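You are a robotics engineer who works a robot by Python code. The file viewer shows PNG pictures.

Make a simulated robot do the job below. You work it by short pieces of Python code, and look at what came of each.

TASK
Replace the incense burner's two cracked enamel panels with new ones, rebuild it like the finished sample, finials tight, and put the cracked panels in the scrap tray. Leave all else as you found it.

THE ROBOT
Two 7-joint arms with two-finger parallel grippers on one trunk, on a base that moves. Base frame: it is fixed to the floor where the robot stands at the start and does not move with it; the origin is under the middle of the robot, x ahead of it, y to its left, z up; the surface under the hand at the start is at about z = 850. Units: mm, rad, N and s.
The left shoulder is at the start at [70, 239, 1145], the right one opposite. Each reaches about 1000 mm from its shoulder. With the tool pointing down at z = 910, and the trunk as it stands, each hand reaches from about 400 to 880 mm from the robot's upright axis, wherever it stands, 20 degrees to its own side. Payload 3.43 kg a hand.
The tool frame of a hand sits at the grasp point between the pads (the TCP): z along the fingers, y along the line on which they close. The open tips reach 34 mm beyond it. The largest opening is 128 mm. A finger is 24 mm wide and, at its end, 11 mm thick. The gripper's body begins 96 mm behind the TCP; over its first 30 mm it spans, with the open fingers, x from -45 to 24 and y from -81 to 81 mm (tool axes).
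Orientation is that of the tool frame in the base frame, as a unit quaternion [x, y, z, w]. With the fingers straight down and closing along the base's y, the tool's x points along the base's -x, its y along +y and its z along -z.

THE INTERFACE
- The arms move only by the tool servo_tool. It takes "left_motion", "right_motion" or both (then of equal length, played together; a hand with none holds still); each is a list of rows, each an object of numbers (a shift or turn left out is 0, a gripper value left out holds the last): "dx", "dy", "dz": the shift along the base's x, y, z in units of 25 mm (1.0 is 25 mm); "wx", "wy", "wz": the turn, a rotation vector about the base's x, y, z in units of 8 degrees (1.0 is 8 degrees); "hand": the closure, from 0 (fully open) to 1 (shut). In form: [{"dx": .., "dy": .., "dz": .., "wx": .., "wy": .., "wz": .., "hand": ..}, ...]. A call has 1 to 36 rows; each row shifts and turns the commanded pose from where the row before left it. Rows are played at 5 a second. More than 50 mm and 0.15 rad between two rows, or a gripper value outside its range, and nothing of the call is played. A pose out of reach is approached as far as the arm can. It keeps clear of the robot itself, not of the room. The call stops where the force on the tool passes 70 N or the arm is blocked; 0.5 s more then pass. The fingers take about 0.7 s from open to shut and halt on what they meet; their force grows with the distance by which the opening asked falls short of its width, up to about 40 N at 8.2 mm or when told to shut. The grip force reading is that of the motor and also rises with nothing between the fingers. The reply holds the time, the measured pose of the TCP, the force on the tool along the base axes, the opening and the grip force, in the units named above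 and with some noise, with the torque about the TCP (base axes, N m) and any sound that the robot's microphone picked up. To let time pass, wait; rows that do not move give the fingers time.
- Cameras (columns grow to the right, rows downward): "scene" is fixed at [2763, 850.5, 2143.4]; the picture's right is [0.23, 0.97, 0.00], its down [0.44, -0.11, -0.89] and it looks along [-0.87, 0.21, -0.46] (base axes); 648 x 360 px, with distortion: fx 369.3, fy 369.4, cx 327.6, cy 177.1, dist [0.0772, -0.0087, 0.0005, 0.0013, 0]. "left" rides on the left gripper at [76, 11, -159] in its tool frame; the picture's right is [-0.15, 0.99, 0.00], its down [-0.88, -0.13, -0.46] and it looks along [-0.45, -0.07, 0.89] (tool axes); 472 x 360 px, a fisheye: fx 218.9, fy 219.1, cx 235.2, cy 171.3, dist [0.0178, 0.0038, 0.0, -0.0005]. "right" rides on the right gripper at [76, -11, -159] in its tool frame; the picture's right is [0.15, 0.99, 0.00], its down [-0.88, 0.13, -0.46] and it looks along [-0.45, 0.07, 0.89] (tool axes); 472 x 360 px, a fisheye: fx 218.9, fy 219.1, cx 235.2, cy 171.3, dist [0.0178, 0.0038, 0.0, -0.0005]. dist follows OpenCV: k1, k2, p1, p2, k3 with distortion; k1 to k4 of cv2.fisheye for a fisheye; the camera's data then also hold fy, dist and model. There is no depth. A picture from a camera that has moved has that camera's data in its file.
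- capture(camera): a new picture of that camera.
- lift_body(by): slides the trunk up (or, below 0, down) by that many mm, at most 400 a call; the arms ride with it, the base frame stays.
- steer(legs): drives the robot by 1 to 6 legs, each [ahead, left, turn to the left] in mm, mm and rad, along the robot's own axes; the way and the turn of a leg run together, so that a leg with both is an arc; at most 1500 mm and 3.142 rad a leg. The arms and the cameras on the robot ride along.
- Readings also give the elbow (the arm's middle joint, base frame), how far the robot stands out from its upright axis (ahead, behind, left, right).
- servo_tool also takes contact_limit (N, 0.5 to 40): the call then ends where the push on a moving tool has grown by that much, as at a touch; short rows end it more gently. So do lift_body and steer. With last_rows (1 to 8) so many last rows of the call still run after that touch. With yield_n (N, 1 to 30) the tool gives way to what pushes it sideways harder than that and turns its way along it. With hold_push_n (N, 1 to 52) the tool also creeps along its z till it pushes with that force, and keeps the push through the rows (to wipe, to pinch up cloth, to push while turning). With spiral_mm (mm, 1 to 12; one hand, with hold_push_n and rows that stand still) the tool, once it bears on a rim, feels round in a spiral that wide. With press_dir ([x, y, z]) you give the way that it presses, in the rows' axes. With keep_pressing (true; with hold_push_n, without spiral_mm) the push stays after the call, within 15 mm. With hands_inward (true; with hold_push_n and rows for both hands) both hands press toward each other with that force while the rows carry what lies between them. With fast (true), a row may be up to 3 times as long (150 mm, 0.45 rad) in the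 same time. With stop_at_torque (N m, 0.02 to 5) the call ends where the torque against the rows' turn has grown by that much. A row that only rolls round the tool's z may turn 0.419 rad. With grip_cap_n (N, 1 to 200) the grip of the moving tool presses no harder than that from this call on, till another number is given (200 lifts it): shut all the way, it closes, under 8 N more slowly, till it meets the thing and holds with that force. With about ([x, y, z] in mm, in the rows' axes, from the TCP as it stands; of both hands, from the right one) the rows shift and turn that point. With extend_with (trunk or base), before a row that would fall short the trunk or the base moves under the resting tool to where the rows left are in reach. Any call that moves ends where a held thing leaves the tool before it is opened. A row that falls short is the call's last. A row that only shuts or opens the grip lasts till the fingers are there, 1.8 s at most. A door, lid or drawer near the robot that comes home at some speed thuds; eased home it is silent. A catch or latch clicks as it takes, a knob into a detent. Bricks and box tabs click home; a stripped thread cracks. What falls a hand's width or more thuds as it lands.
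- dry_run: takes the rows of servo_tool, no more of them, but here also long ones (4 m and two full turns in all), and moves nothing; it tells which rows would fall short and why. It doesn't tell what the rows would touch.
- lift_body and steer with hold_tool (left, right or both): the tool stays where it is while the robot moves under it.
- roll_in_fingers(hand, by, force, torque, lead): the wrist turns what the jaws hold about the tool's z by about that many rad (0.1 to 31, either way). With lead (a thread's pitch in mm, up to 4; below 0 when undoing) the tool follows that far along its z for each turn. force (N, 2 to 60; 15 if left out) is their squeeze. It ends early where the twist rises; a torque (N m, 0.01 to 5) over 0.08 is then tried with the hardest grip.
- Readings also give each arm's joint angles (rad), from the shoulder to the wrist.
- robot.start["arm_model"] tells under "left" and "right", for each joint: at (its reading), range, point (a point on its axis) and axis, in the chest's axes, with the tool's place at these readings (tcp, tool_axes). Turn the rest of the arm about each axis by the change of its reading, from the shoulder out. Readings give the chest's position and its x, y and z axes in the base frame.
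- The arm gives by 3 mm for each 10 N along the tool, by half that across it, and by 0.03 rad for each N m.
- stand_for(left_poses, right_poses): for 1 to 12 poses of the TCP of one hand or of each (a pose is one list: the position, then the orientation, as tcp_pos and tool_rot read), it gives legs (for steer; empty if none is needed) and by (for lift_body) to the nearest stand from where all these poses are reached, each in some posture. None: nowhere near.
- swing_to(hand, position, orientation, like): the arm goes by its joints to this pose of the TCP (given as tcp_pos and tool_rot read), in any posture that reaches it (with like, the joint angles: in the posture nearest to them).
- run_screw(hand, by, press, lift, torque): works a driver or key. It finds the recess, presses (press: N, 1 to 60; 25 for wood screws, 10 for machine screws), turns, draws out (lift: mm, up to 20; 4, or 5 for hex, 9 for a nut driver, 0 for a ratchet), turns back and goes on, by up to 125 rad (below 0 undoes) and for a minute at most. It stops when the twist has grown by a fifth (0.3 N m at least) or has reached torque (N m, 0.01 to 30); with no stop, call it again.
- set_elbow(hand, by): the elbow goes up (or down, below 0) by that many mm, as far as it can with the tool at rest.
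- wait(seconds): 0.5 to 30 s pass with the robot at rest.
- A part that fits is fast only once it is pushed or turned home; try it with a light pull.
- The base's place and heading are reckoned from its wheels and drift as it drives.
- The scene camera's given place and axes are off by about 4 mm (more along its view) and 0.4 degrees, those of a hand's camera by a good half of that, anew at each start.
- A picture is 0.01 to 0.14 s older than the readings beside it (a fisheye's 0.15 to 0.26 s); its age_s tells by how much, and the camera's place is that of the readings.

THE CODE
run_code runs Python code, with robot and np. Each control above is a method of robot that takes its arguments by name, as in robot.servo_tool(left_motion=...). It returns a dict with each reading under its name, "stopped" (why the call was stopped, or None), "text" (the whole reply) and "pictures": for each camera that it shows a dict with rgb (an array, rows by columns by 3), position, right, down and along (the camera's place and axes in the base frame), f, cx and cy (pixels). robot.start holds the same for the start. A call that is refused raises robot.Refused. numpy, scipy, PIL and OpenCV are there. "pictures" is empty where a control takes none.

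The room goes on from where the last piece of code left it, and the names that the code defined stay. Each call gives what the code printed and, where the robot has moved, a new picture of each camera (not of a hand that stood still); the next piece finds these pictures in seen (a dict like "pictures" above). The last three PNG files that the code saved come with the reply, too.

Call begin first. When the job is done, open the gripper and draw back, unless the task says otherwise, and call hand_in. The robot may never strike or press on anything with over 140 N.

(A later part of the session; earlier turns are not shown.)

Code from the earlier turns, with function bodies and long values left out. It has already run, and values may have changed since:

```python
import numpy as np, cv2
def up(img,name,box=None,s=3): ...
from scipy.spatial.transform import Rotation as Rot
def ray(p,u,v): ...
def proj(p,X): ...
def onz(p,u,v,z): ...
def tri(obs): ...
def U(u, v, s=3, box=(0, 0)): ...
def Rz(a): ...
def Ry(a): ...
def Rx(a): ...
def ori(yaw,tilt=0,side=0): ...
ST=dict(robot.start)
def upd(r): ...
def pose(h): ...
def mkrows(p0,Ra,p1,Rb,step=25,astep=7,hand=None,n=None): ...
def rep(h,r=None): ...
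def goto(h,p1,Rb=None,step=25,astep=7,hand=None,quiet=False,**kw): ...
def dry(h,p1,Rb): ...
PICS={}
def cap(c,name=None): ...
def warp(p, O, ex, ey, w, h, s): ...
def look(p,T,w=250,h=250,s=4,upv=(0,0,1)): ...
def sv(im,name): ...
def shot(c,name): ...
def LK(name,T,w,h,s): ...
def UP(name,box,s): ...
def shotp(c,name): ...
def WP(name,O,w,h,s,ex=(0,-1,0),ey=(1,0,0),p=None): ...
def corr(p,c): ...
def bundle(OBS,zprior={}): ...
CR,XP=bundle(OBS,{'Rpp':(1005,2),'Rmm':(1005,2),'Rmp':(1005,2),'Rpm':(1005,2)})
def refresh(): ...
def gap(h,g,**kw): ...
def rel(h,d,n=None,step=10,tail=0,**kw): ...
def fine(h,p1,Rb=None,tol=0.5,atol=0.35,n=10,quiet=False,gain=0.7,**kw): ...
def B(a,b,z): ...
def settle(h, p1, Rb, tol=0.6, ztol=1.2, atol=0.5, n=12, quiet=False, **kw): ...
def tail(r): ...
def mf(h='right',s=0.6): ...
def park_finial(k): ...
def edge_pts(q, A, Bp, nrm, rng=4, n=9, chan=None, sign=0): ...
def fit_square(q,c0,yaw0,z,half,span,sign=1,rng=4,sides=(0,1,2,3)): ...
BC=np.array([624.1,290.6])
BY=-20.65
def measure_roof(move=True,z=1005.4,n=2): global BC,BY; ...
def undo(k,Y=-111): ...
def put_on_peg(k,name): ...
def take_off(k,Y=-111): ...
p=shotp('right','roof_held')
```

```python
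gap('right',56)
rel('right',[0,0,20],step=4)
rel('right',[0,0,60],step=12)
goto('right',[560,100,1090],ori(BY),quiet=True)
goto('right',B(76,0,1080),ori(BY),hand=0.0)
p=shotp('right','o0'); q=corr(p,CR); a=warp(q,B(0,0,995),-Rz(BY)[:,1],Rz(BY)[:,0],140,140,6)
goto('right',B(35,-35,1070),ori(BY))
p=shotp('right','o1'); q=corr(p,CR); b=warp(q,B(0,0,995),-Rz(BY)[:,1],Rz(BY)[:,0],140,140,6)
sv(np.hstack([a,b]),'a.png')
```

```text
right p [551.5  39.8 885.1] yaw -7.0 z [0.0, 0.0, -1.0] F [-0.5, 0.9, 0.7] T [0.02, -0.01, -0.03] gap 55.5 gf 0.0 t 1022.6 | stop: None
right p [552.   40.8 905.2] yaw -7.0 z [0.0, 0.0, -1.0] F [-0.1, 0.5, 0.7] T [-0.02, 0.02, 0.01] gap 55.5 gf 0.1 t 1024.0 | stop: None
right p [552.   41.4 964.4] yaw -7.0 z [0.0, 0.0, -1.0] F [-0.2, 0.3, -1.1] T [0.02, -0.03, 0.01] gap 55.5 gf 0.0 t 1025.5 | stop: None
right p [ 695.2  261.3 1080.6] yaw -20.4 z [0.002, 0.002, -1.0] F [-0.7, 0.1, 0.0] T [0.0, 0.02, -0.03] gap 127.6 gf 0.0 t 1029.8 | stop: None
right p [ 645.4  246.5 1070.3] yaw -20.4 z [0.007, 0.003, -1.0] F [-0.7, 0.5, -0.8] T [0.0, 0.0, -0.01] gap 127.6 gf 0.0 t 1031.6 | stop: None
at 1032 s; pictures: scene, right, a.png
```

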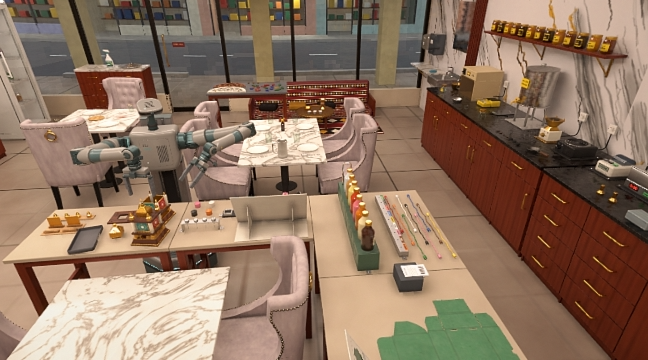

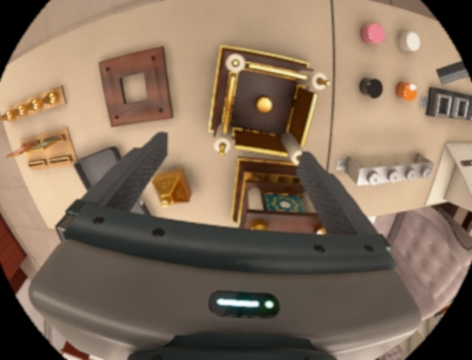

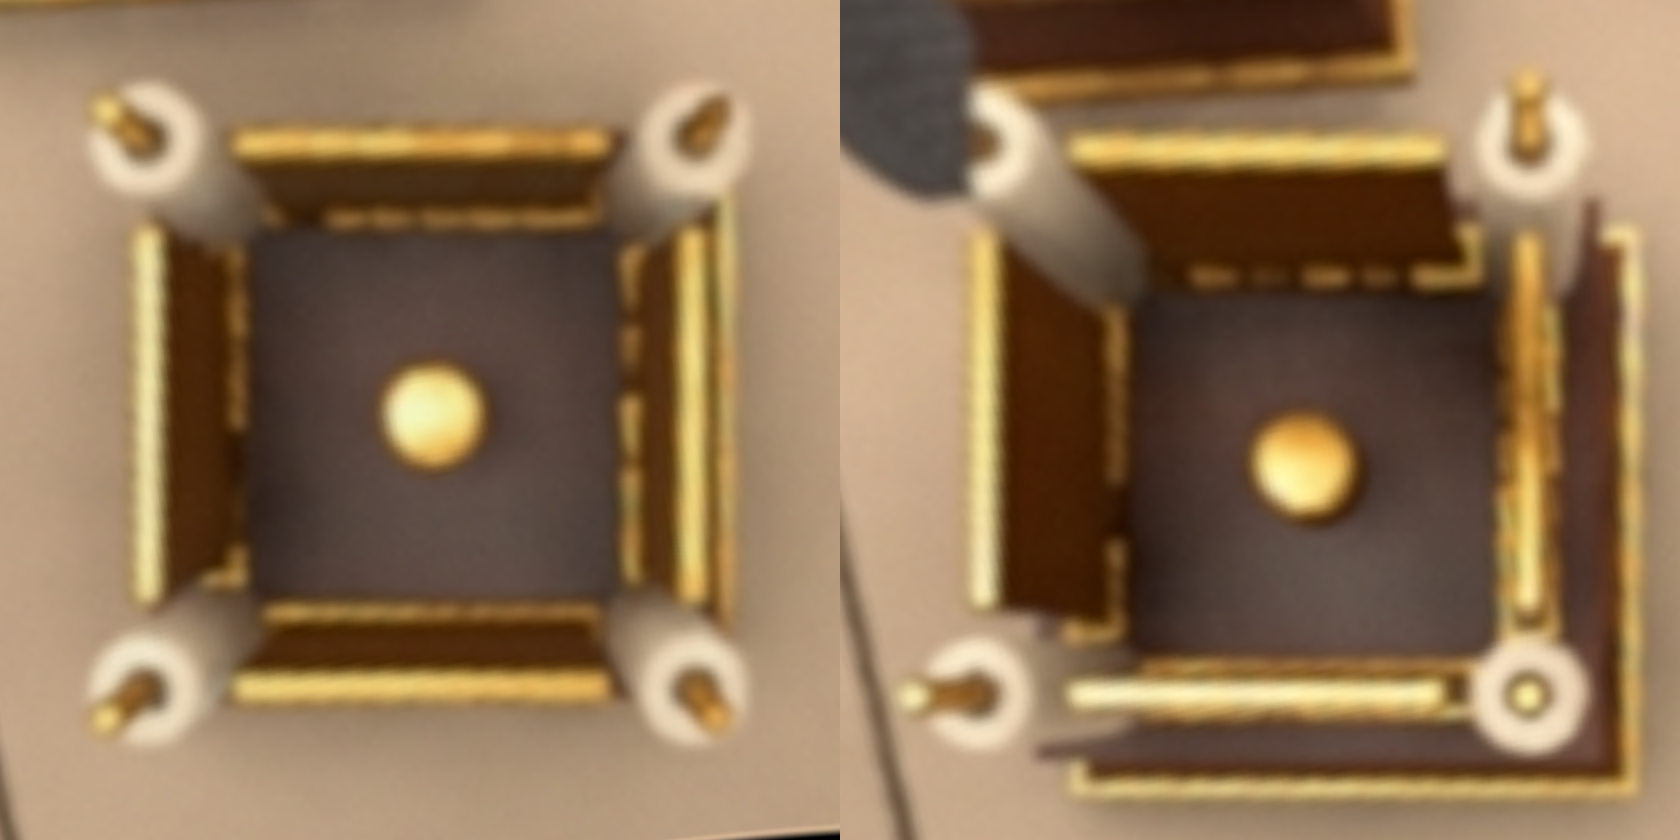

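```python
def bar(q,C,t,nrm,halfL,halfT,chan=(0.5,0.5,0),rng=2.5):
    # a bright top edge of a panel: centre, heading, length and thickness
    C=np.asarray(C,float); o=[]
    for s in (1,-1):
        e=edge_pts(q,C+s*halfT*nrm-0.8*halfL*t,C+s*halfT*nrm+0.8*halfL*t,s*nrm,rng,8,chan,-1)
        o.append(np.array([[(X-C)@t,(X-C)@nrm] for X,_ in e]))
    mid=(o[0]+o[1])/2; k=np.polyfit(mid[:,0],mid[:,1],1); ends=[]
    for s in (1,-1):
        c=C+s*halfL*t+(k[1]+k[0]*s*halfL)*nrm
        e=edge_pts(q,c-1*nrm,c+1*nrm,s*t,3,1,chan,-1); ends.append((e[0][0]-C)@t)
    return dict(along=round(np.mean(ends),2),across=round(k[1],2),ang=round(np.degrees(k[0]),2),L=round(ends[0]-ends[1],2),T=round(np.mean(o[0][:,1]-o[1][:,1]),2))
ex,ey=Rz(BY)[:,0],Rz(BY)[:,1]
for n in ('o0','o1'):
    q=corr(PICS[n],CR)
    print(n,'-x',bar(q,B(-45.3,0,993),ey,ex,31,2.3)); print(n,'-y',bar(q,B(0,-45.3,993),ex,ey,31,2.3))
    print(n,'+x',bar(q,B(45.3,0,993),ey,ex,31,2.3)); print(n,'+y',bar(q,B(0,45.3,993),ex,ey,31,2.3))
YG=BY-90
goto('right',B(-45.3,0,1075),ori(YG),hand=1-26/128)
goto('right',B(-45.3,0,1036),ori(YG),step=8,contact_limit=5)
settle('right',B(-45.3,0,1034),ori(YG),tol=1)
goto('right',B(-45.3,0,1002),ori(YG),step=4,contact_limit=4)
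settle('right',B(-45.3,0,1002),ori(YG),tol=0.5,atol=0.35)
p=shotp('left','l21'); sv(look(p,B(0,0,990),200,160,5),'a.png')
p=shotp('right','r15'); up(p['rgb'],'b.png',(160,70,320,230),5)
```

```text
o0 -x {'along': np.float64(-0.4), 'across': np.float64(0.73), 'ang': np.float64(-0.23), 'L': np.float64(62.4), 'T': np.float64(4.14)}
o0 -y {'along': np.float64(0.75), 'across': np.float64(-0.3), 'ang': np.float64(-0.01), 'L': np.float64(61.9), 'T': np.float64(4.22)}
o0 +x {'along': np.float64(-0.4), 'across': np.float64(0.98), 'ang': np.float64(0.07), 'L': np.float64(62.4), 'T': np.float64(3.76)}
o0 +y {'along': np.float64(0.85), 'across': np.float64(0.19), 'ang': np.float64(-0.17), 'L': np.float64(62.3), 'T': np.float64(4.07)}
o1 -x {'along': np.float64(1.0), 'across': np.float64(-1.11), 'ang': np.float64(0.32), 'L': np.float64(62.8), 'T': np.float64(5.22)}
o1 -y {'along': np.float64(-0.2), 'across': np.float64(-0.11), 'ang': np.float64(-1.65), 'L': np.float64(62.4), 'T': np.float64(5.7)}
o1 +x {'along': np.float64(0.85), 'across': np.float64(0.23), 'ang': np.float64(0.13), 'L': np.float64(62.1), 'T': np.float64(4.76)}
o1 +y {'along': np.float64(0.4), 'across': np.float64(1.19), 'ang': np.float64(-0.41), 'L': np.float64(62.2), 'T': np.float64(4.04)}
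right p [ 580.   308.3 1074.3] yaw -110.6 z [-0.001, 0.002, -1.0] F [0.5, 0.1, -0.7] T [0.0, 0.01, 0.0] gap 25.7 gf 0.0 t 1035.4 | stop: None
right p [ 581.8  304.3 1036.7] yaw -110.6 z [-0.001, 0.002, -1.0] F [-1.0, 0.1, 0.8] T [0.02, 0.0, -0.01] gap 25.7 gf 0.0 t 1037.4 | stop: None
3 right p [ 582.8  305.9 1035.1] yaw -110.1 z [-0.002, -0.001, -1.0] F [0.6, 0.2, -0.5] T [0.01, -0.05, -0.01] gap 25.7 gf 0.0 t 1039.3 | stop: None
right p [ 579.9  306.  1001.3] yaw -110.6 z [0.004, -0.002, -1.0] F [-0.7, 0.8, -0.4] T [0.03, 0.01, -0.03] gap 25.7 gf 0.0 t 1041.6 | stop: None
6 right p [ 582.6  306.6 1002.8] yaw -110.2 z [0.001, -0.002, -1.0] F [-0.4, -0.3, 0.4] T [-0.01, -0.01, 0.01] gap 25.7 gf 0.1 t 1045.4 | stop: None
at 1047 s; pictures: scene, right, a.png, b.png
```

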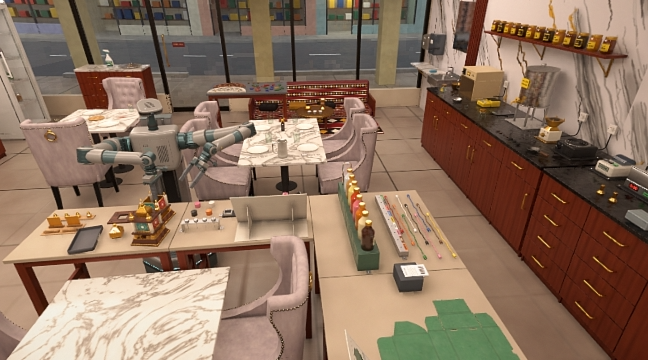

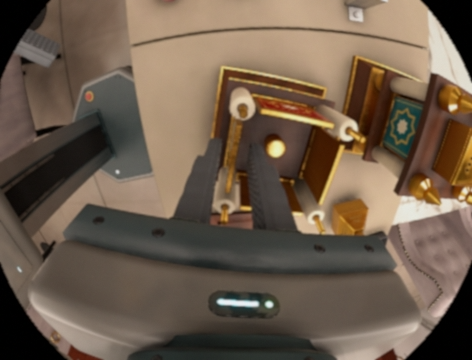

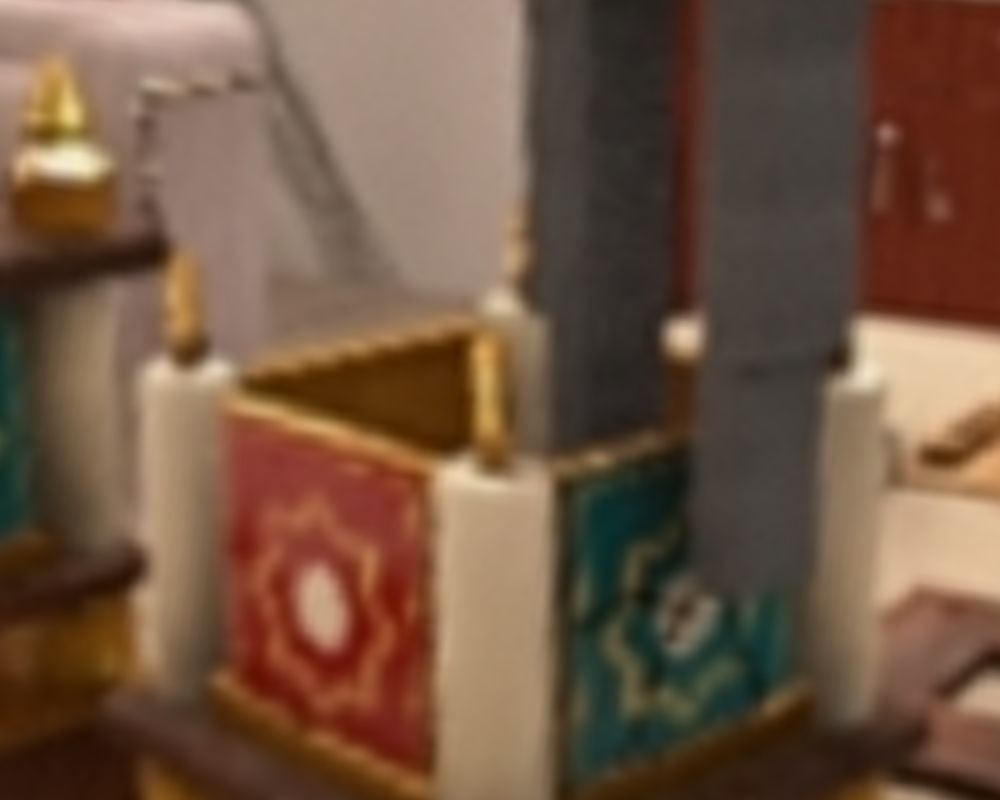

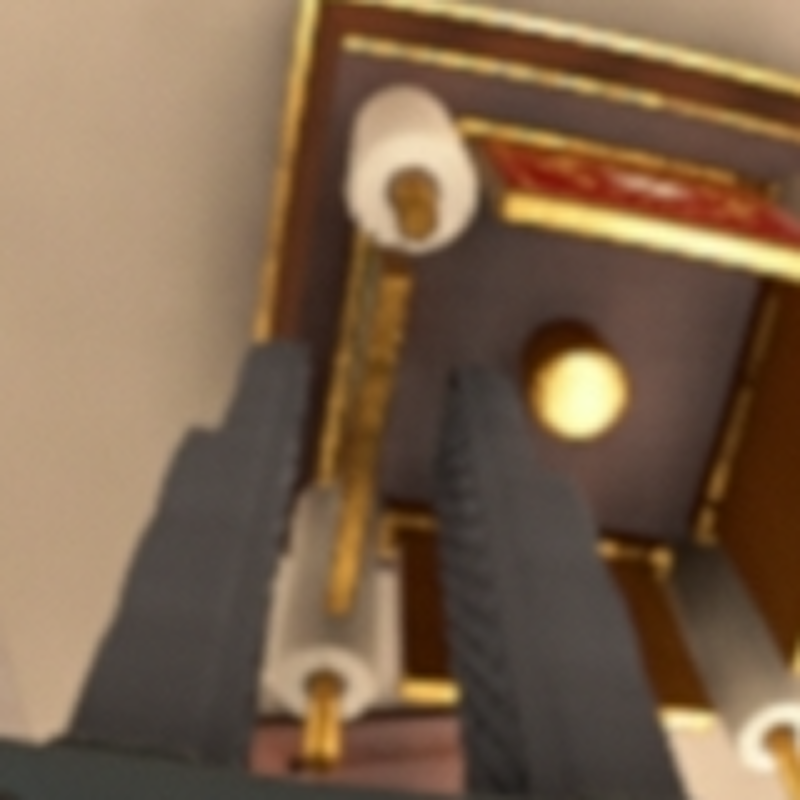

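```python
upd(robot.servo_tool(right_motion=[{'hand':1-9/128},{},{}],grip_cap_n=20)); 
upd(robot.servo_tool(right_motion=[{'hand':1.0},{},{},{}],grip_cap_n=20,yield_n=1.5)); rep('right'); print(mf())
OLD={'g':pose('right')}; p=shotp('right','oldg_in')
for i in range(3):
    upd(robot.servo_tool(right_motion=[{'dz':1.5/25}])); f=mf(); print(ST['right_tcp_pos'],f,ST['right_wrist_torque'])
    if f[2]<-6: break
if f[2]>-6:
    rel('right',[0,0,16],step=1.5,contact_limit=6,yield_n=1.5); print(mf())
p=shotp('left','l22'); sv(look(p,B(0,0,970),200,160,5),'a.png')
p=shotp('right','oldg_up'); up(p['rgb'],'b.png',(160,70,320,230),5)
```

```text
right p [ 580.7  306.2 1001.2] yaw -110.4 z [-0.007, 0.003, -1.0] F [-1.9, -0.1, 0.4] T [0.02, 0.08, -0.03] gap 4.5 gf 17.8 t 1049.6 | stop: None
[-0.4 -0.8 -0.1]
[580.5, 306.8, 1003.8] [ 0.4 -0.2 -1.3] [-0.07, -0.01, -0.08]
[581.7, 305.7, 1005.3] [ 0.1  0.1 -1. ] [-0.03, -0.02, -0.01]
[580.8, 307.0, 1005.9] [ 0.6 -0.3 -1.2] [-0.01, 0.03, -0.01]
right p [ 581.3  307.  1022.1] yaw -110.4 z [-0.006, 0.001, -1.0] F [0.8, 0.3, -0.9] T [0.03, 0.03, -0.03] gap 4.5 gf 17.8 t 1057.0 | stop: None
[ 0.2 -0.4 -0.7]
at 1059 s; pictures: scene, right, a.png, b.png
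```

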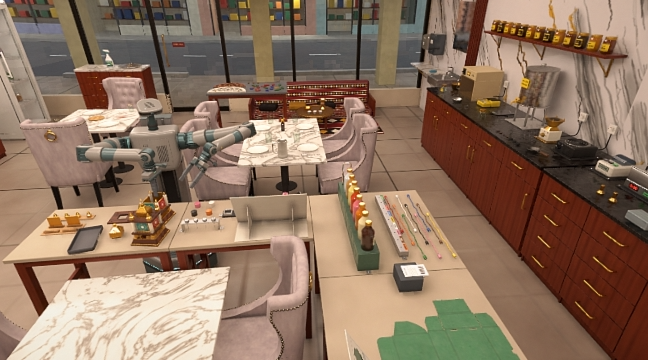

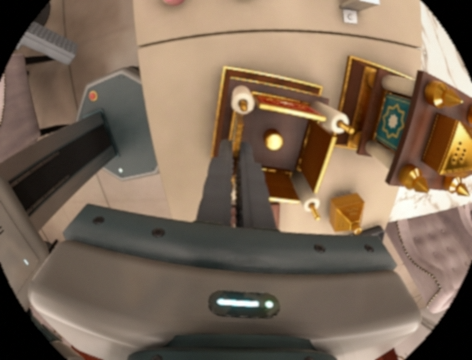

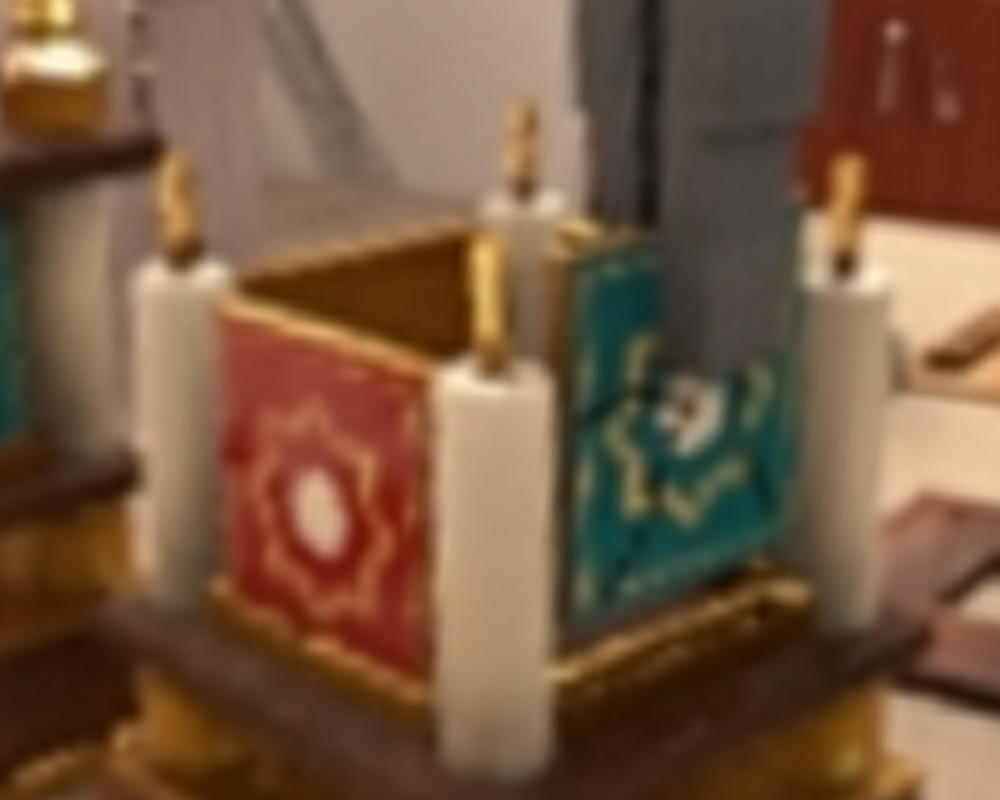

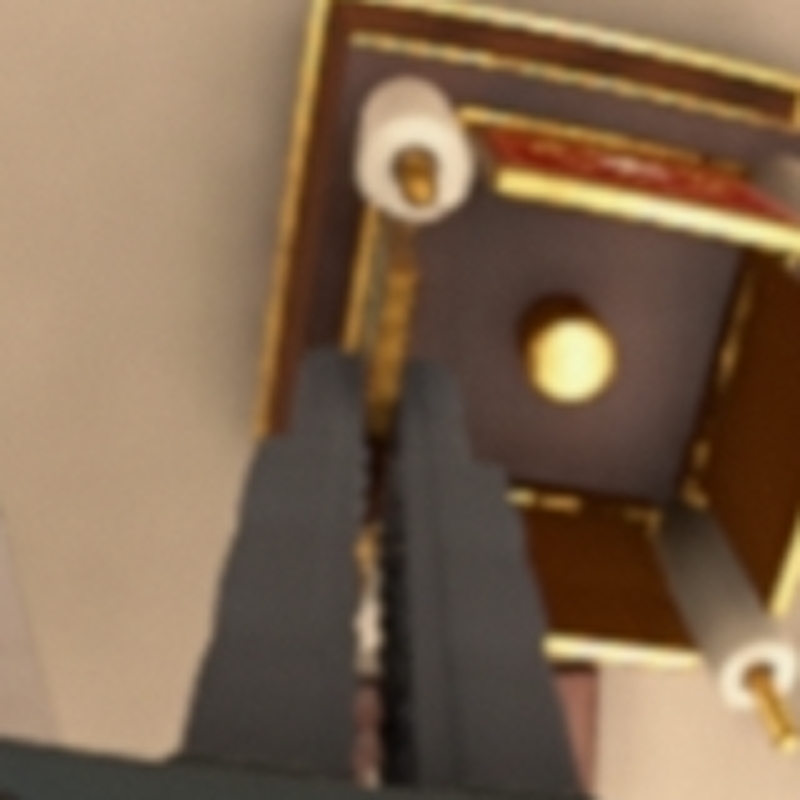

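```python
rel('right',[0,0,88],step=6,contact_limit=6)
p=shotp('right','oldg_held')
RT=ori(-86.5,0,48)
goto('right',[600,100,1115],ori(-100),quiet=True)
r=dry('right',[790,-53,960],RT)
if 'every row' in r['text']:
    goto('right',[760,-53,1040],ori(-86.5,0,30),quiet=True)
    goto('right',[790,-53,935],RT,step=12,contact_limit=6)
    print(ST['right_joint angles'],ST['right_elbow'])
p=shotp('scene','s1') if False else cap('scene','s1'); up(p['rgb'],'a.png',(20,150,200,280),6)
p=shotp('right','r16'); up(p['rgb'],'b.png',(100,0,380,240),4)
```

```text
right p [ 580.7  305.4 1112. ] yaw -110.4 z [-0.006, 0.001, -1.0] F [0.2, 0.2, -0.6] T [-0.04, 0.0, 0.01] gap 4.5 gf 17.6 t 1063.4 | stop: None
every row is in reach
right p [788.6 -52.5 935.5] yaw -86.6 z [0.741, 0.045, -0.67] F [0.6, -0.3, -0.9] T [-0.01, 0.0, -0.04] gap 4.5 gf 17.7 t 1074.5 | stop: None
[1.539, 0.876, -1.662, 1.735, -2.327, 0.937, -0.496] [365.6, -293.3, 1132.3]
at 1075 s; pictures: scene, right, a.png, b.png
```

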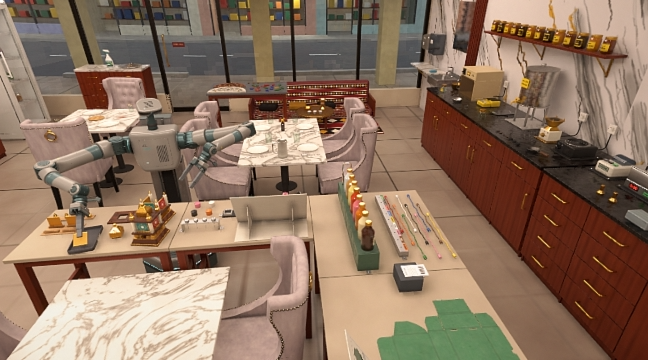

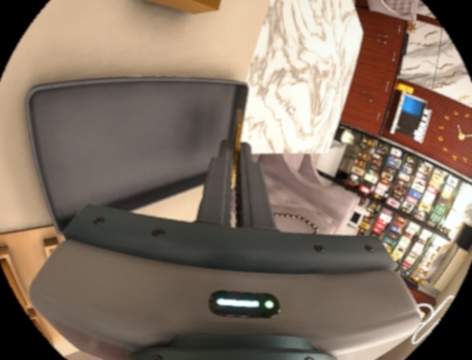

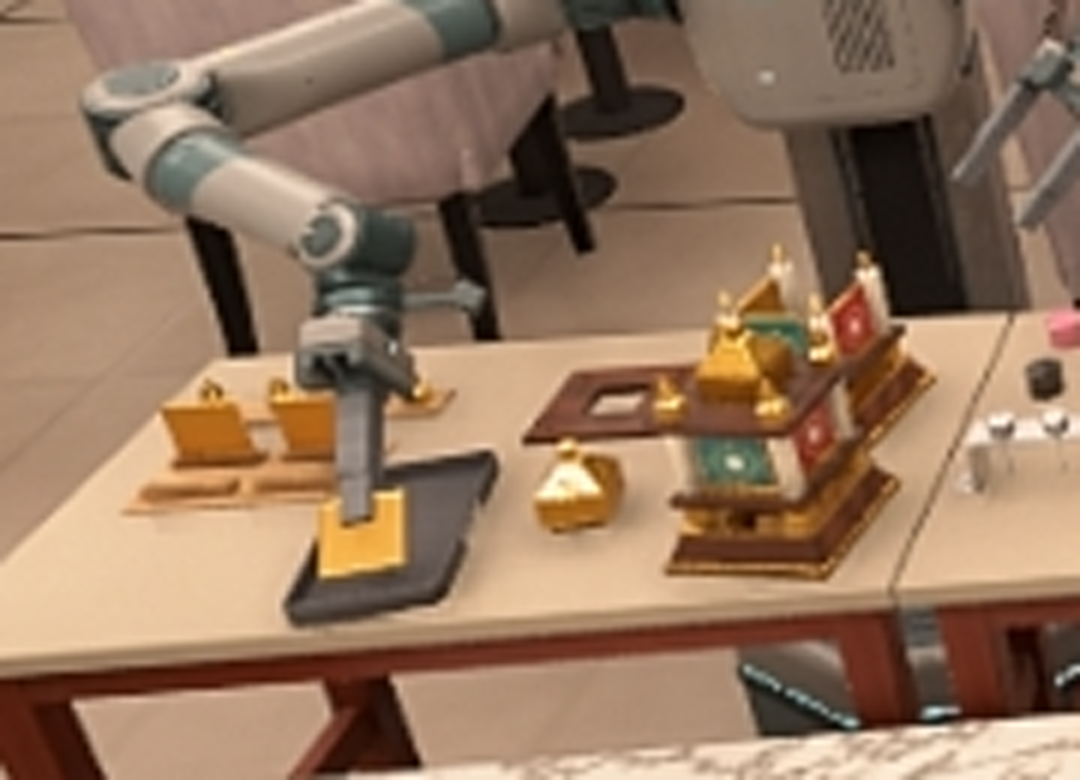

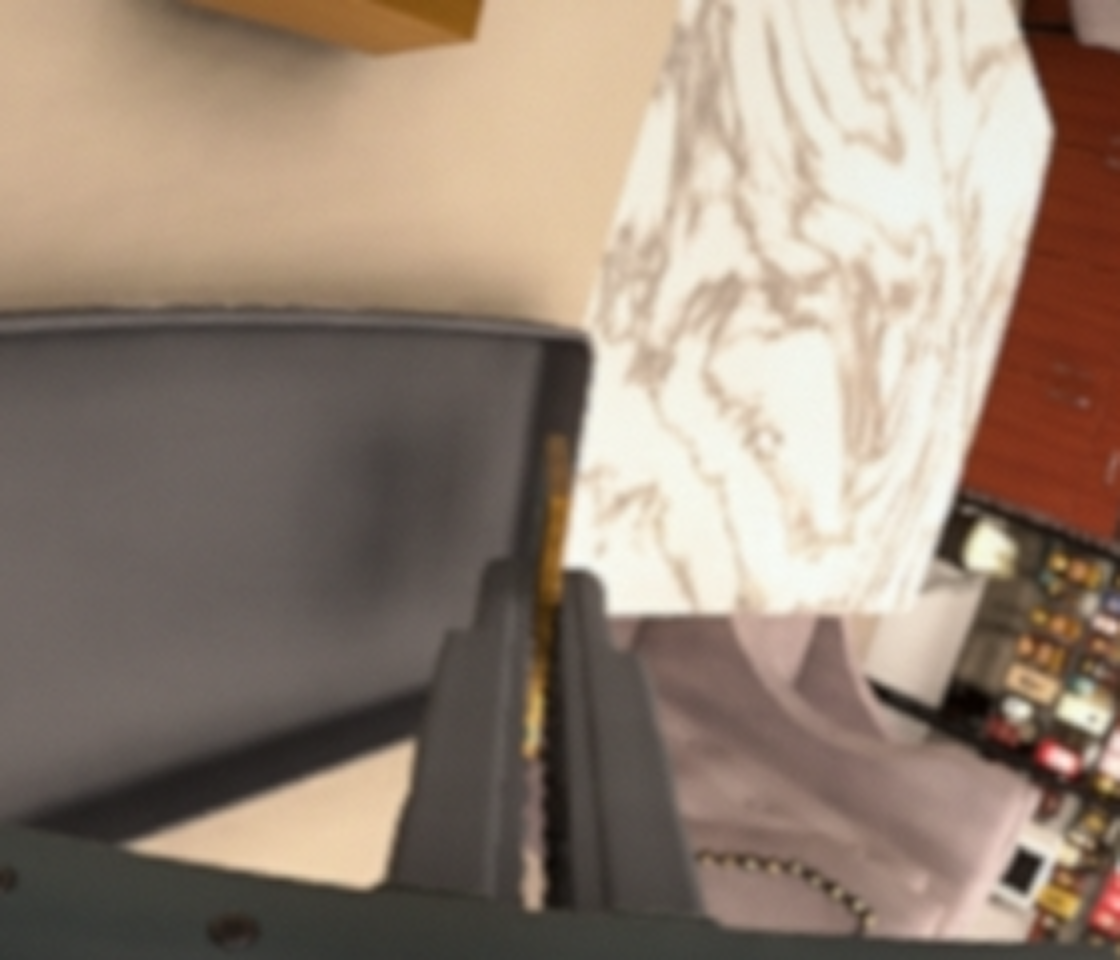

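```python
def lay_down():
    rel('right',[0,0,-36],step=1.5,contact_limit=2.5); print(mf())
    if pose('right')[0][2]>912: print('high'); return False
    rows=[{'hand':1-g/128} for g in (8,12,16,20,25,30,35,38)]+[{}]
    upd(robot.servo_tool(right_motion=rows)); rep('right')
    rel('right',[-38,-2,0],step=3,contact_limit=5)
    rel('right',[-15,0,50],step=8,contact_limit=6)
    return True
if lay_down():
    goto('right',[740,-53,1010],ori(-86.5,0,15))
    p=shotp('right','r17'); sv(warp(corr(p,CR),[763,-54,856],[0,-1,0],[1,0,0],200,280,3),'a.png')
```

```text
right p [790.2 -53.4 907. ] yaw -86.4 z [0.745, 0.049, -0.666] F [1.0, 0.5, 0.2] T [0.04, -0.03, 0.0] gap 4.5 gf 17.7 t 1080.0 | stop: stopped in row 22 (right hand): the force on the tool changed by as much as was asked; the commanded pose now lies on the row's line, as far along as the tool got
[0.3 0.3 0.3]
right p [789.9 -53.4 906.9] yaw -86.4 z [0.741, 0.048, -0.669] F [-0.7, -0.8, -1.4] T [0.01, 0.02, 0.01] gap 38.1 gf 0.2 t 1082.7 | stop: None
right p [751.4 -55.5 906.8] yaw -86.4 z [0.741, 0.048, -0.669] F [0.1, -0.6, 0.9] T [0.01, -0.04, -0.01] gap 37.8 gf 0.0 t 1085.7 | stop: None
right p [736.3 -54.9 956. ] yaw -86.4 z [0.741, 0.048, -0.669] F [0.5, 0.1, -0.4] T [0.0, -0.01, 0.01] gap 37.8 gf 0.0 t 1088.3 | stop: None
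right p [ 742.2  -52.8 1011.9] yaw -86.6 z [0.254, 0.015, -0.967] F [-0.4, 0.6, -0.3] T [0.01, 0.02, 0.02] gap 37.8 gf 0.0 t 1089.9 | stop: None
at 1091 s; pictures: scene, right, a.png
```

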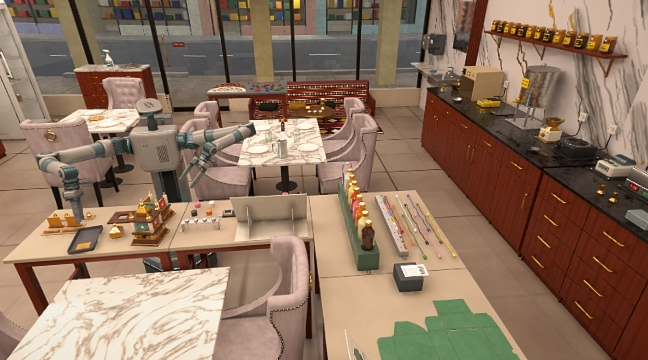

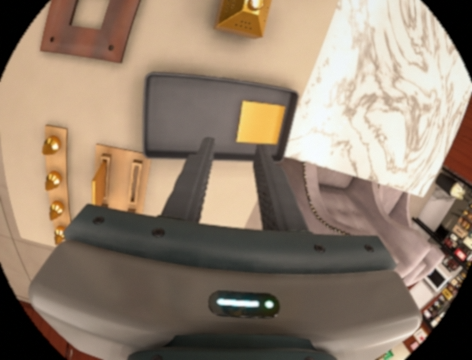

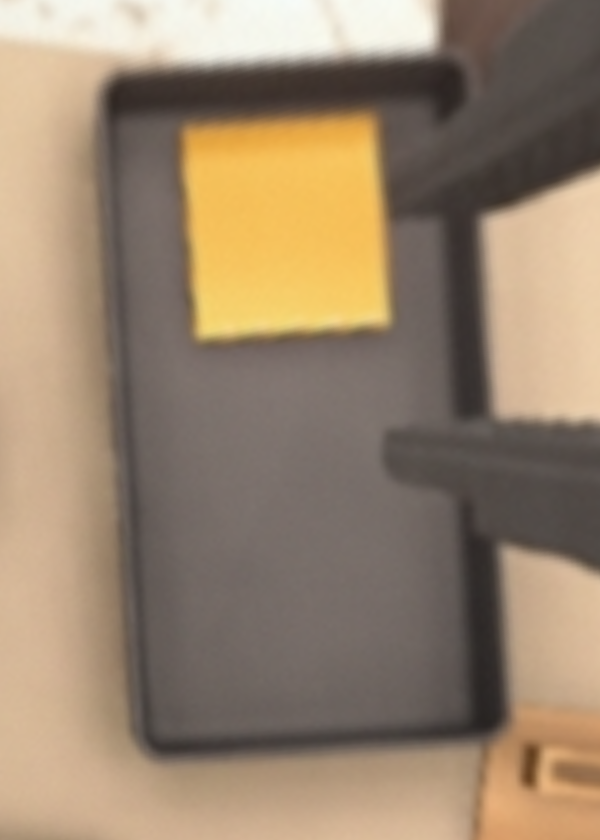

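```python
goto('right',[640,120,1090],ori(-100),hand=1-60/128,quiet=True)
goto('right',B(-45.3,-76,1070),ori(YG))
p=shotp('right','slotg0'); q=corr(p,CR); a=warp(q,B(-45.3,0,935),-Rz(BY)[:,1],Rz(BY)[:,0],110,50,10)
goto('right',B(-34,-70,1064),ori(YG))
p=shotp('right','slotg1'); q=corr(p,CR); b=warp(q,B(-45.3,0,935),-Rz(BY)[:,1],Rz(BY)[:,0],110,50,10)
sv(np.vstack([a,b]),'a.png')
goto('right',[580,100,1080],ori(-97),quiet=True)
goto('right',[580,-225,990],ori(-97))
p=shotp('right','ng0'); q=corr(p,CR)
GC=(XP['gL']+XP['gR'])/2; RC=(XP['rL']+XP['rR'])/2; print(GC,RC)
KY=-7.0; kx,ky=Rz(KY)[:,0],Rz(KY)[:,1]
print(bar(q,np.r_[GC[:2],923],ky,kx,31,2.3))
sv(warp(q,[584,-205,923],-ky,kx,200,80,6),'b.png')
```

```text
right p [ 555.9  236.3 1070.1] yaw -110.8 z [-0.001, -0.003, -1.0] F [0.0, -0.3, -0.8] T [-0.05, -0.01, 0.01] gap 59.6 gf 0.1 t 1094.8 | stop: None
right p [ 569.8  235.4 1064.5] yaw -110.2 z [-0.001, -0.006, -1.0] F [0.2, -0.1, -1.0] T [-0.02, 0.01, 0.01] gap 59.6 gf 0.0 t 1096.6 | stop: None
right p [ 579.7 -223.5  991.7] yaw -96.6 z [-0.001, -0.001, -1.0] F [-0.6, -0.5, 0.0] T [0.0, -0.02, -0.02] gap 59.6 gf 0.0 t 1103.2 | stop: None
[ 588.3 -159.5  922.5] [ 576.6 -252.8  924.1]
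{'along': np.float64(-1.35), 'across': np.float64(1.51), 'ang': np.float64(0.19), 'L': np.float64(61.9), 'T': np.float64(3.75)}
at 1104 s; pictures: scene, right, a.png, b.png
```

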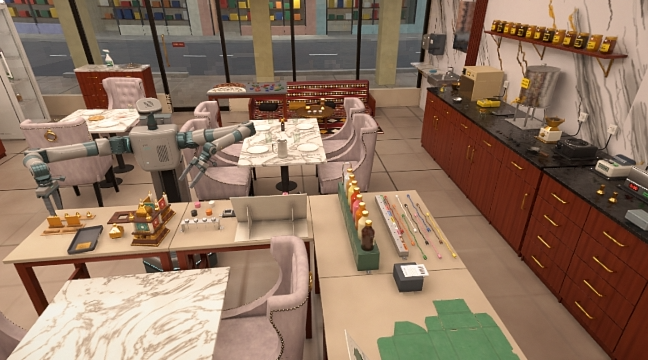

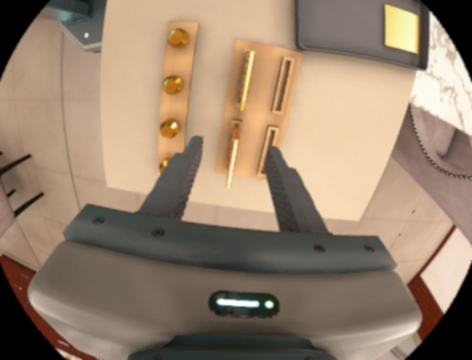

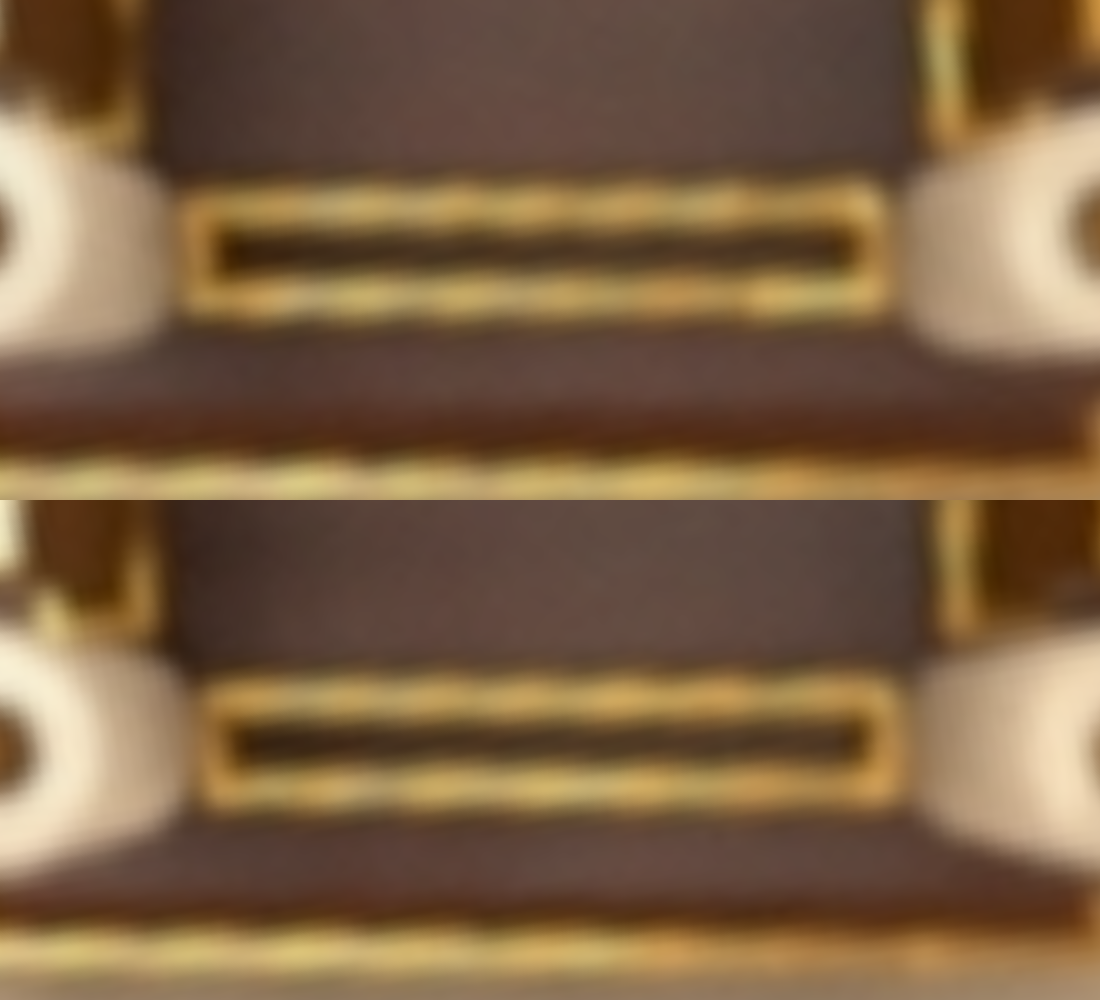

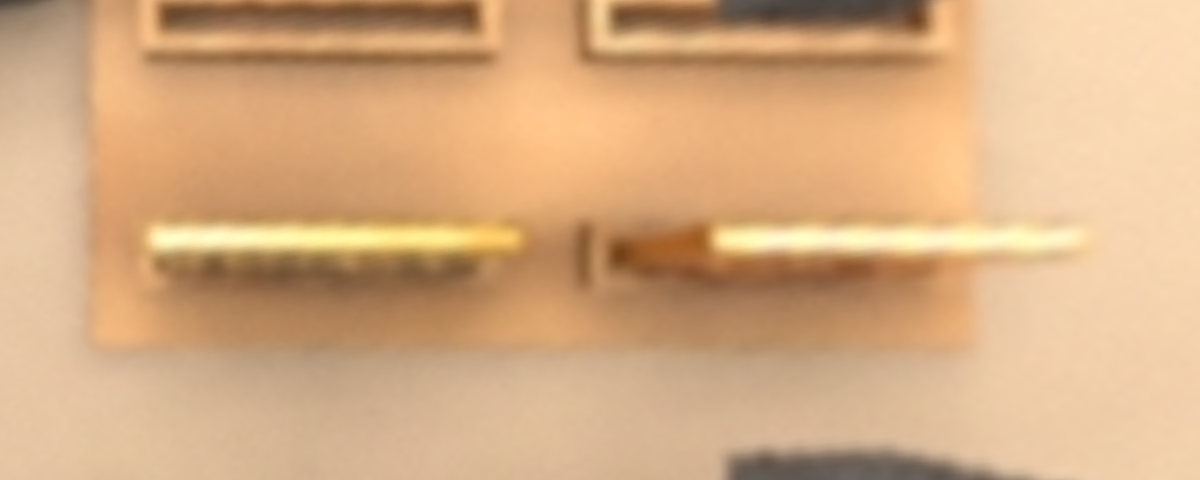

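```python
res=[]
for n in ('c1','c2','c3','ng0'):
    q=corr(PICS[n],CR); b_=bar(q,np.r_[GC[:2],923],ky,kx,31,2.3,chan=(0,1,0)); print(n,{k:float(v) for k,v in b_.items()}); res.append([b_['along'],b_['across'],b_['ang']])
for i,pos in enumerate(([577,-232,985],[583,-236,995])):
    goto('right',pos,ori(-97),quiet=True); p=shotp('right','ng%d'%(i+1)); q=corr(p,CR)
    b_=bar(q,np.r_[GC[:2],923],ky,kx,31,2.3,chan=(0,1,0)); print({k:float(v) for k,v in b_.items()}); res.append([b_['along'],b_['across'],b_['ang']])
print(np.round(np.mean(res,0),2).tolist(),np.round(np.std(res,0),2).tolist())
```

```text
c1 {'along': -0.05, 'across': 0.61, 'ang': 0.61, 'L': 61.7, 'T': 3.82}
c2 {'along': 0.75, 'across': -0.0, 'ang': 0.17, 'L': 61.9, 'T': 3.75}
c3 {'along': 0.15, 'across': 0.09, 'ang': 0.01, 'L': 61.5, 'T': 3.63}
ng0 {'along': -1.45, 'across': 1.52, 'ang': 0.23, 'L': 61.7, 'T': 3.63}
{'along': 0.15, 'across': 0.52, 'ang': 0.16, 'L': 61.5, 'T': 3.66}
{'along': -0.25, 'across': 0.83, 'ang': 0.37, 'L': 61.9, 'T': 3.86}
[-0.12, 0.6, 0.26] [0.67, 0.5, 0.19]
at 1106 s; pictures: scene, right
```

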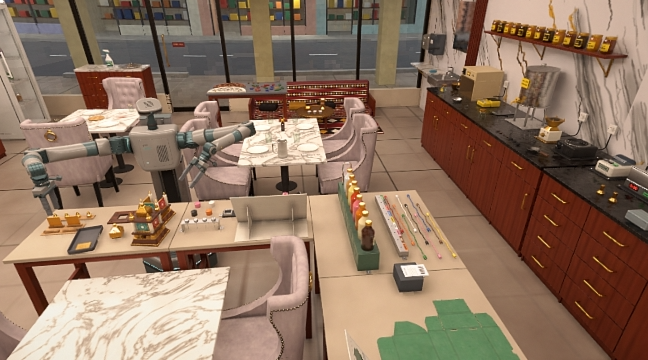

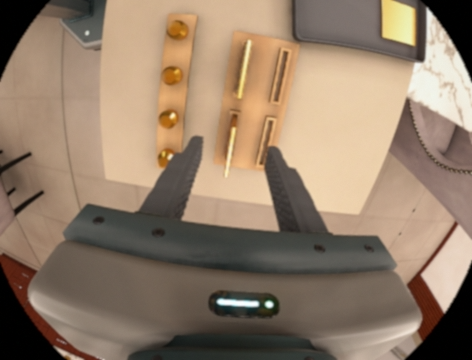

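```python
def toolcam(p):
    q=corr(p,CR); t,R=p['tcp'],p['R']; o=dict(q)
    # use the fixed mount, so that rounding of the readings does not matter
    o['position']=R.T@(q['position']-t)
    for k in('right','down','along'): o[k]=R.T@q[k]
    return o
ms=[toolcam(PICS[n]) for n in ('c0','c1','c2','c3','d0','d1','d2','d3','r15','o0','o1')]
MOUNT={k:np.mean([m[k] for m in ms],0) for k in('position','right','down','along')}; print(MOUNT['position'],np.std([m['position'] for m in ms],0))
def tc(p): o=dict(p); o.update(MOUNT); return o
def inhand(p,z): return warp(tc(p),[0,0,z],[1,0,0],[0,-1,0],110,36,10)
NG=np.array([588.9,-159.6]); YK=-97.25
goto('right',np.r_[NG,975],ori(YK),hand=1-26/128,step=15,quiet=True)
goto('right',np.r_[NG,932],ori(YK),step=4,contact_limit=4)
settle('right',np.r_[NG,931.5],ori(YK),tol=0.5,atol=0.35)
p=shotp('right','ng_open')
z1=PICS['r15']['tcp'][2]-993; z2=p['tcp'][2]-923
sv(np.vstack([inhand(PICS['r15'],z1),inhand(p,z2)]),'a.png')
X_,Y_=np.array([1.,0,0]),np.array([0,1.,0])
for pp,z in ((PICS['r15'],z1),(p,z2)): print({k:float(v) for k,v in bar(tc(pp),[0,0,z],X_,Y_,31,2.2,chan=(1,0.5,-1.5)).items()})
```

```text
[  75.   -10.6 -157.7] [0.7 1.  0.6]
right p [ 588.  -160.7  932.3] yaw -97.2 z [0.002, 0.004, -1.0] F [-1.1, 1.2, -1.2] T [-0.02, 0.04, -0.01] gap 25.6 gf 0.1 t 1111.0 | stop: None
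11 right p [ 588.1 -158.9  931.7] yaw -97.3 z [-0.001, 0.002, -1.0] F [-0.4, -0.3, -0.5] T [-0.01, 0.03, 0.02] gap 25.6 gf 0.0 t 1117.7 | stop: None
{'along': 1.8, 'across': -0.87, 'ang': 0.39, 'L': 62.4, 'T': 4.21}
{'along': 2.45, 'across': 0.14, 'ang': 3.71, 'L': 56.9, 'T': 3.52}
at 1118 s; pictures: scene, right, a.png
```

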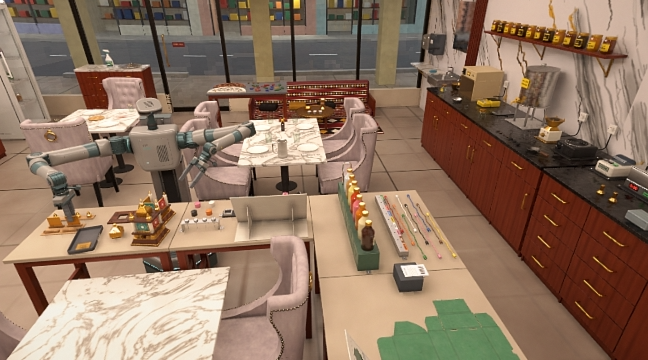

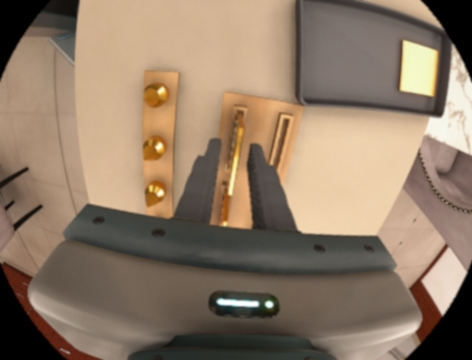

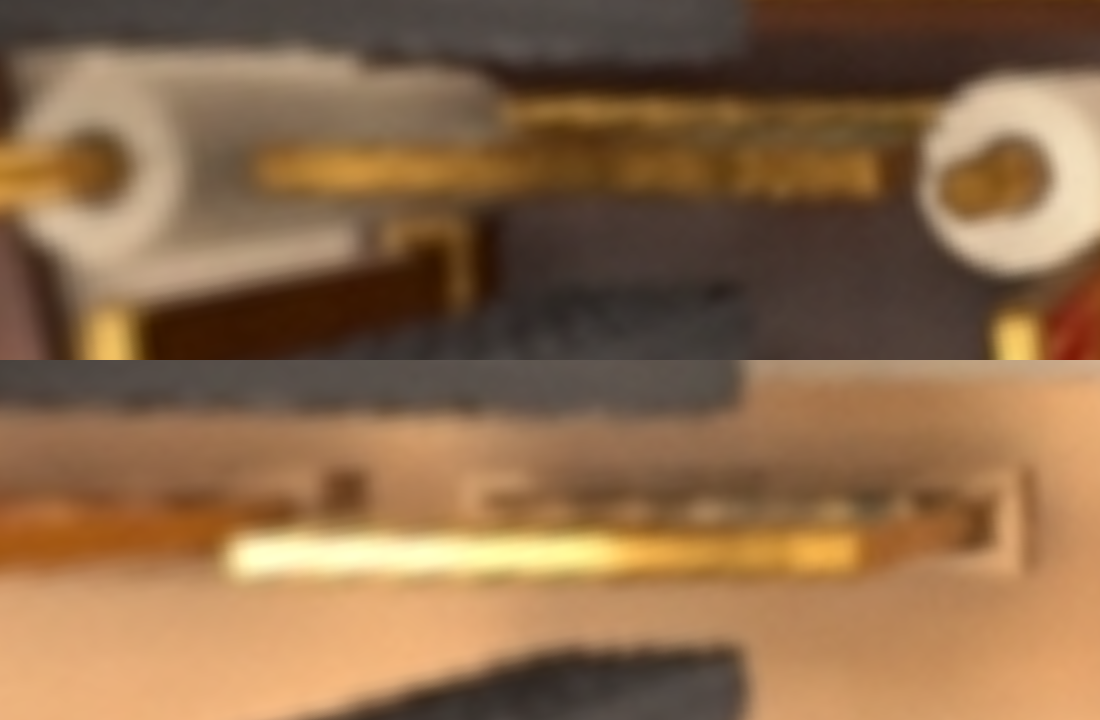

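```python
def viatcp(p):
    o=dict(p); t,R=p['tcp'],p['R']; o['position']=t+R@MOUNT['position']
    for k in('right','down','along'): v=R@MOUNT[k]; o[k]=v/np.linalg.norm(v)
    return o
np.set_printoptions(precision=2)
for n in ('c0','c1','c2','c3','d0','d1','d2','d3','r5','r15','o0','o1','slotg0','slotg1','ng0','ng1','ng2','ng_open'):
    m=toolcam(PICS[n]); M=np.stack([m[k] for k in('right','down','along')],1); M0=np.stack([MOUNT[k] for k in('right','down','along')],1)
    print(n,m['position']-MOUNT['position'],Rot.from_matrix(M@M0.T).as_rotvec(degrees=True))
for n in ['d0','d1','d2','d3','r5']:
    print(n,fit_square(corr(PICS[n],CR),[624.9,291.1],-20.9,1005.4,63.3,30)[0],fit_square(viatcp(PICS[n]),[624.9,291.1],-20.9,1005.4,63.3,30)[0])
for n in ('c1','c2','c3','ng0','ng1','ng2','ng_open'):
    print(n,[[float(v) for v in bar(q,np.r_[GC[:2],923],ky,kx,31,2.3,chan=(0,1,0)).values()] for q in (corr(PICS[n],CR),viatcp(PICS[n]))])
```

```text
c0 [-0.65 -1.82  0.71] [ 0.13  0.03 -0.06]
c1 [-0.79  0.56  0.68] [-0.03 -0.03  0.02]
c2 [ 0.29 -0.82  0.55] [-0.12 -0.01 -0.04]
c3 [ 1.48  1.58 -0.41] [ 0.06 -0.11  0.11]
d0 [0.14 1.02 0.47] [-0.02  0.11 -0.04]
d1 [0.62 0.05 0.45] [-0.02 -0.2   0.01]
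d2 [ 0.27 -0.47 -0.96] [-0.06 -0.04 -0.03]
d3 [ 0.33 -0.97 -0.43] [ 0.07 -0.01  0.11]
r5 [-0.73  0.5  -0.57] [0.15 0.05 0.09]
r15 [-0.41  1.53 -1.05] [0.13 0.08 0.02]
o0 [-0.91 -0.76 -0.36] [-0.09  0.13 -0.09]
o1 [-0.38  0.1   0.34] [-0.05  0.04  0.  ]
slotg0 [0.91 2.58 0.74] [-0.04 -0.14 -0.02]
slotg1 [-0.86  2.71  0.12] [ 0.01 -0.02  0.09]
ng0 [-1.75 -0.56  1.55] [-0.05  0.04  0.04]
ng1 [ 0.72 -1.43  0.75] [ 0.1   0.03 -0.05]
ng2 [-0.28  0.71 -0.54] [-0.03  0.02  0.08]
ng_open [-0.3   1.25  1.26] [-0.12 -0.    0.06]
d0 [625.   291.54 -20.79  63.37] [623.68 291.2  -20.81  63.5 ]
d1 [624.77 291.11 -20.79  63.26] [625.14 291.3  -20.73  63.32]
d2 [624.82 291.5  -20.76  63.41] [624.81 291.53 -20.83  63.2 ]
d3 [624.84 291.04 -20.85  63.32] [623.91 292.14 -20.76  63.22]
r5 [624.74 290.09 -20.9   63.43] [624.29 290.52 -20.78  63.32]
c1 [[-0.05, 0.61, 0.61, 61.7, 3.82], [0.35, -0.21, 0.61, 61.9, 3.86]]
c2 [[0.75, -0.0, 0.17, 61.9, 3.75], [0.4, 0.33, 0.3, 62.0, 3.71]]
c3 [[0.15, 0.09, 0.01, 61.5, 3.63], [1.2, -1.41, -0.07, 61.4, 3.63]]
ng0 [[-1.45, 1.52, 0.23, 61.7, 3.63], [0.05, 1.93, 0.17, 62.1, 3.69]]
ng1 [[0.15, 0.52, 0.16, 61.5, 3.66], [-0.7, 2.16, 0.19, 61.8, 4.11]]
ng2 [[-0.25, 0.83, 0.37, 61.9, 3.86], [0.0, -0.04, 0.22, 61.8, 3.85]]
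ng_open [[0.1, 1.74, -2.0, 62.4, 4.59], [-0.25, 1.02, -0.1, 62.7, 3.16]]
at 1118 s; pictures: none, as the robot has not moved
```

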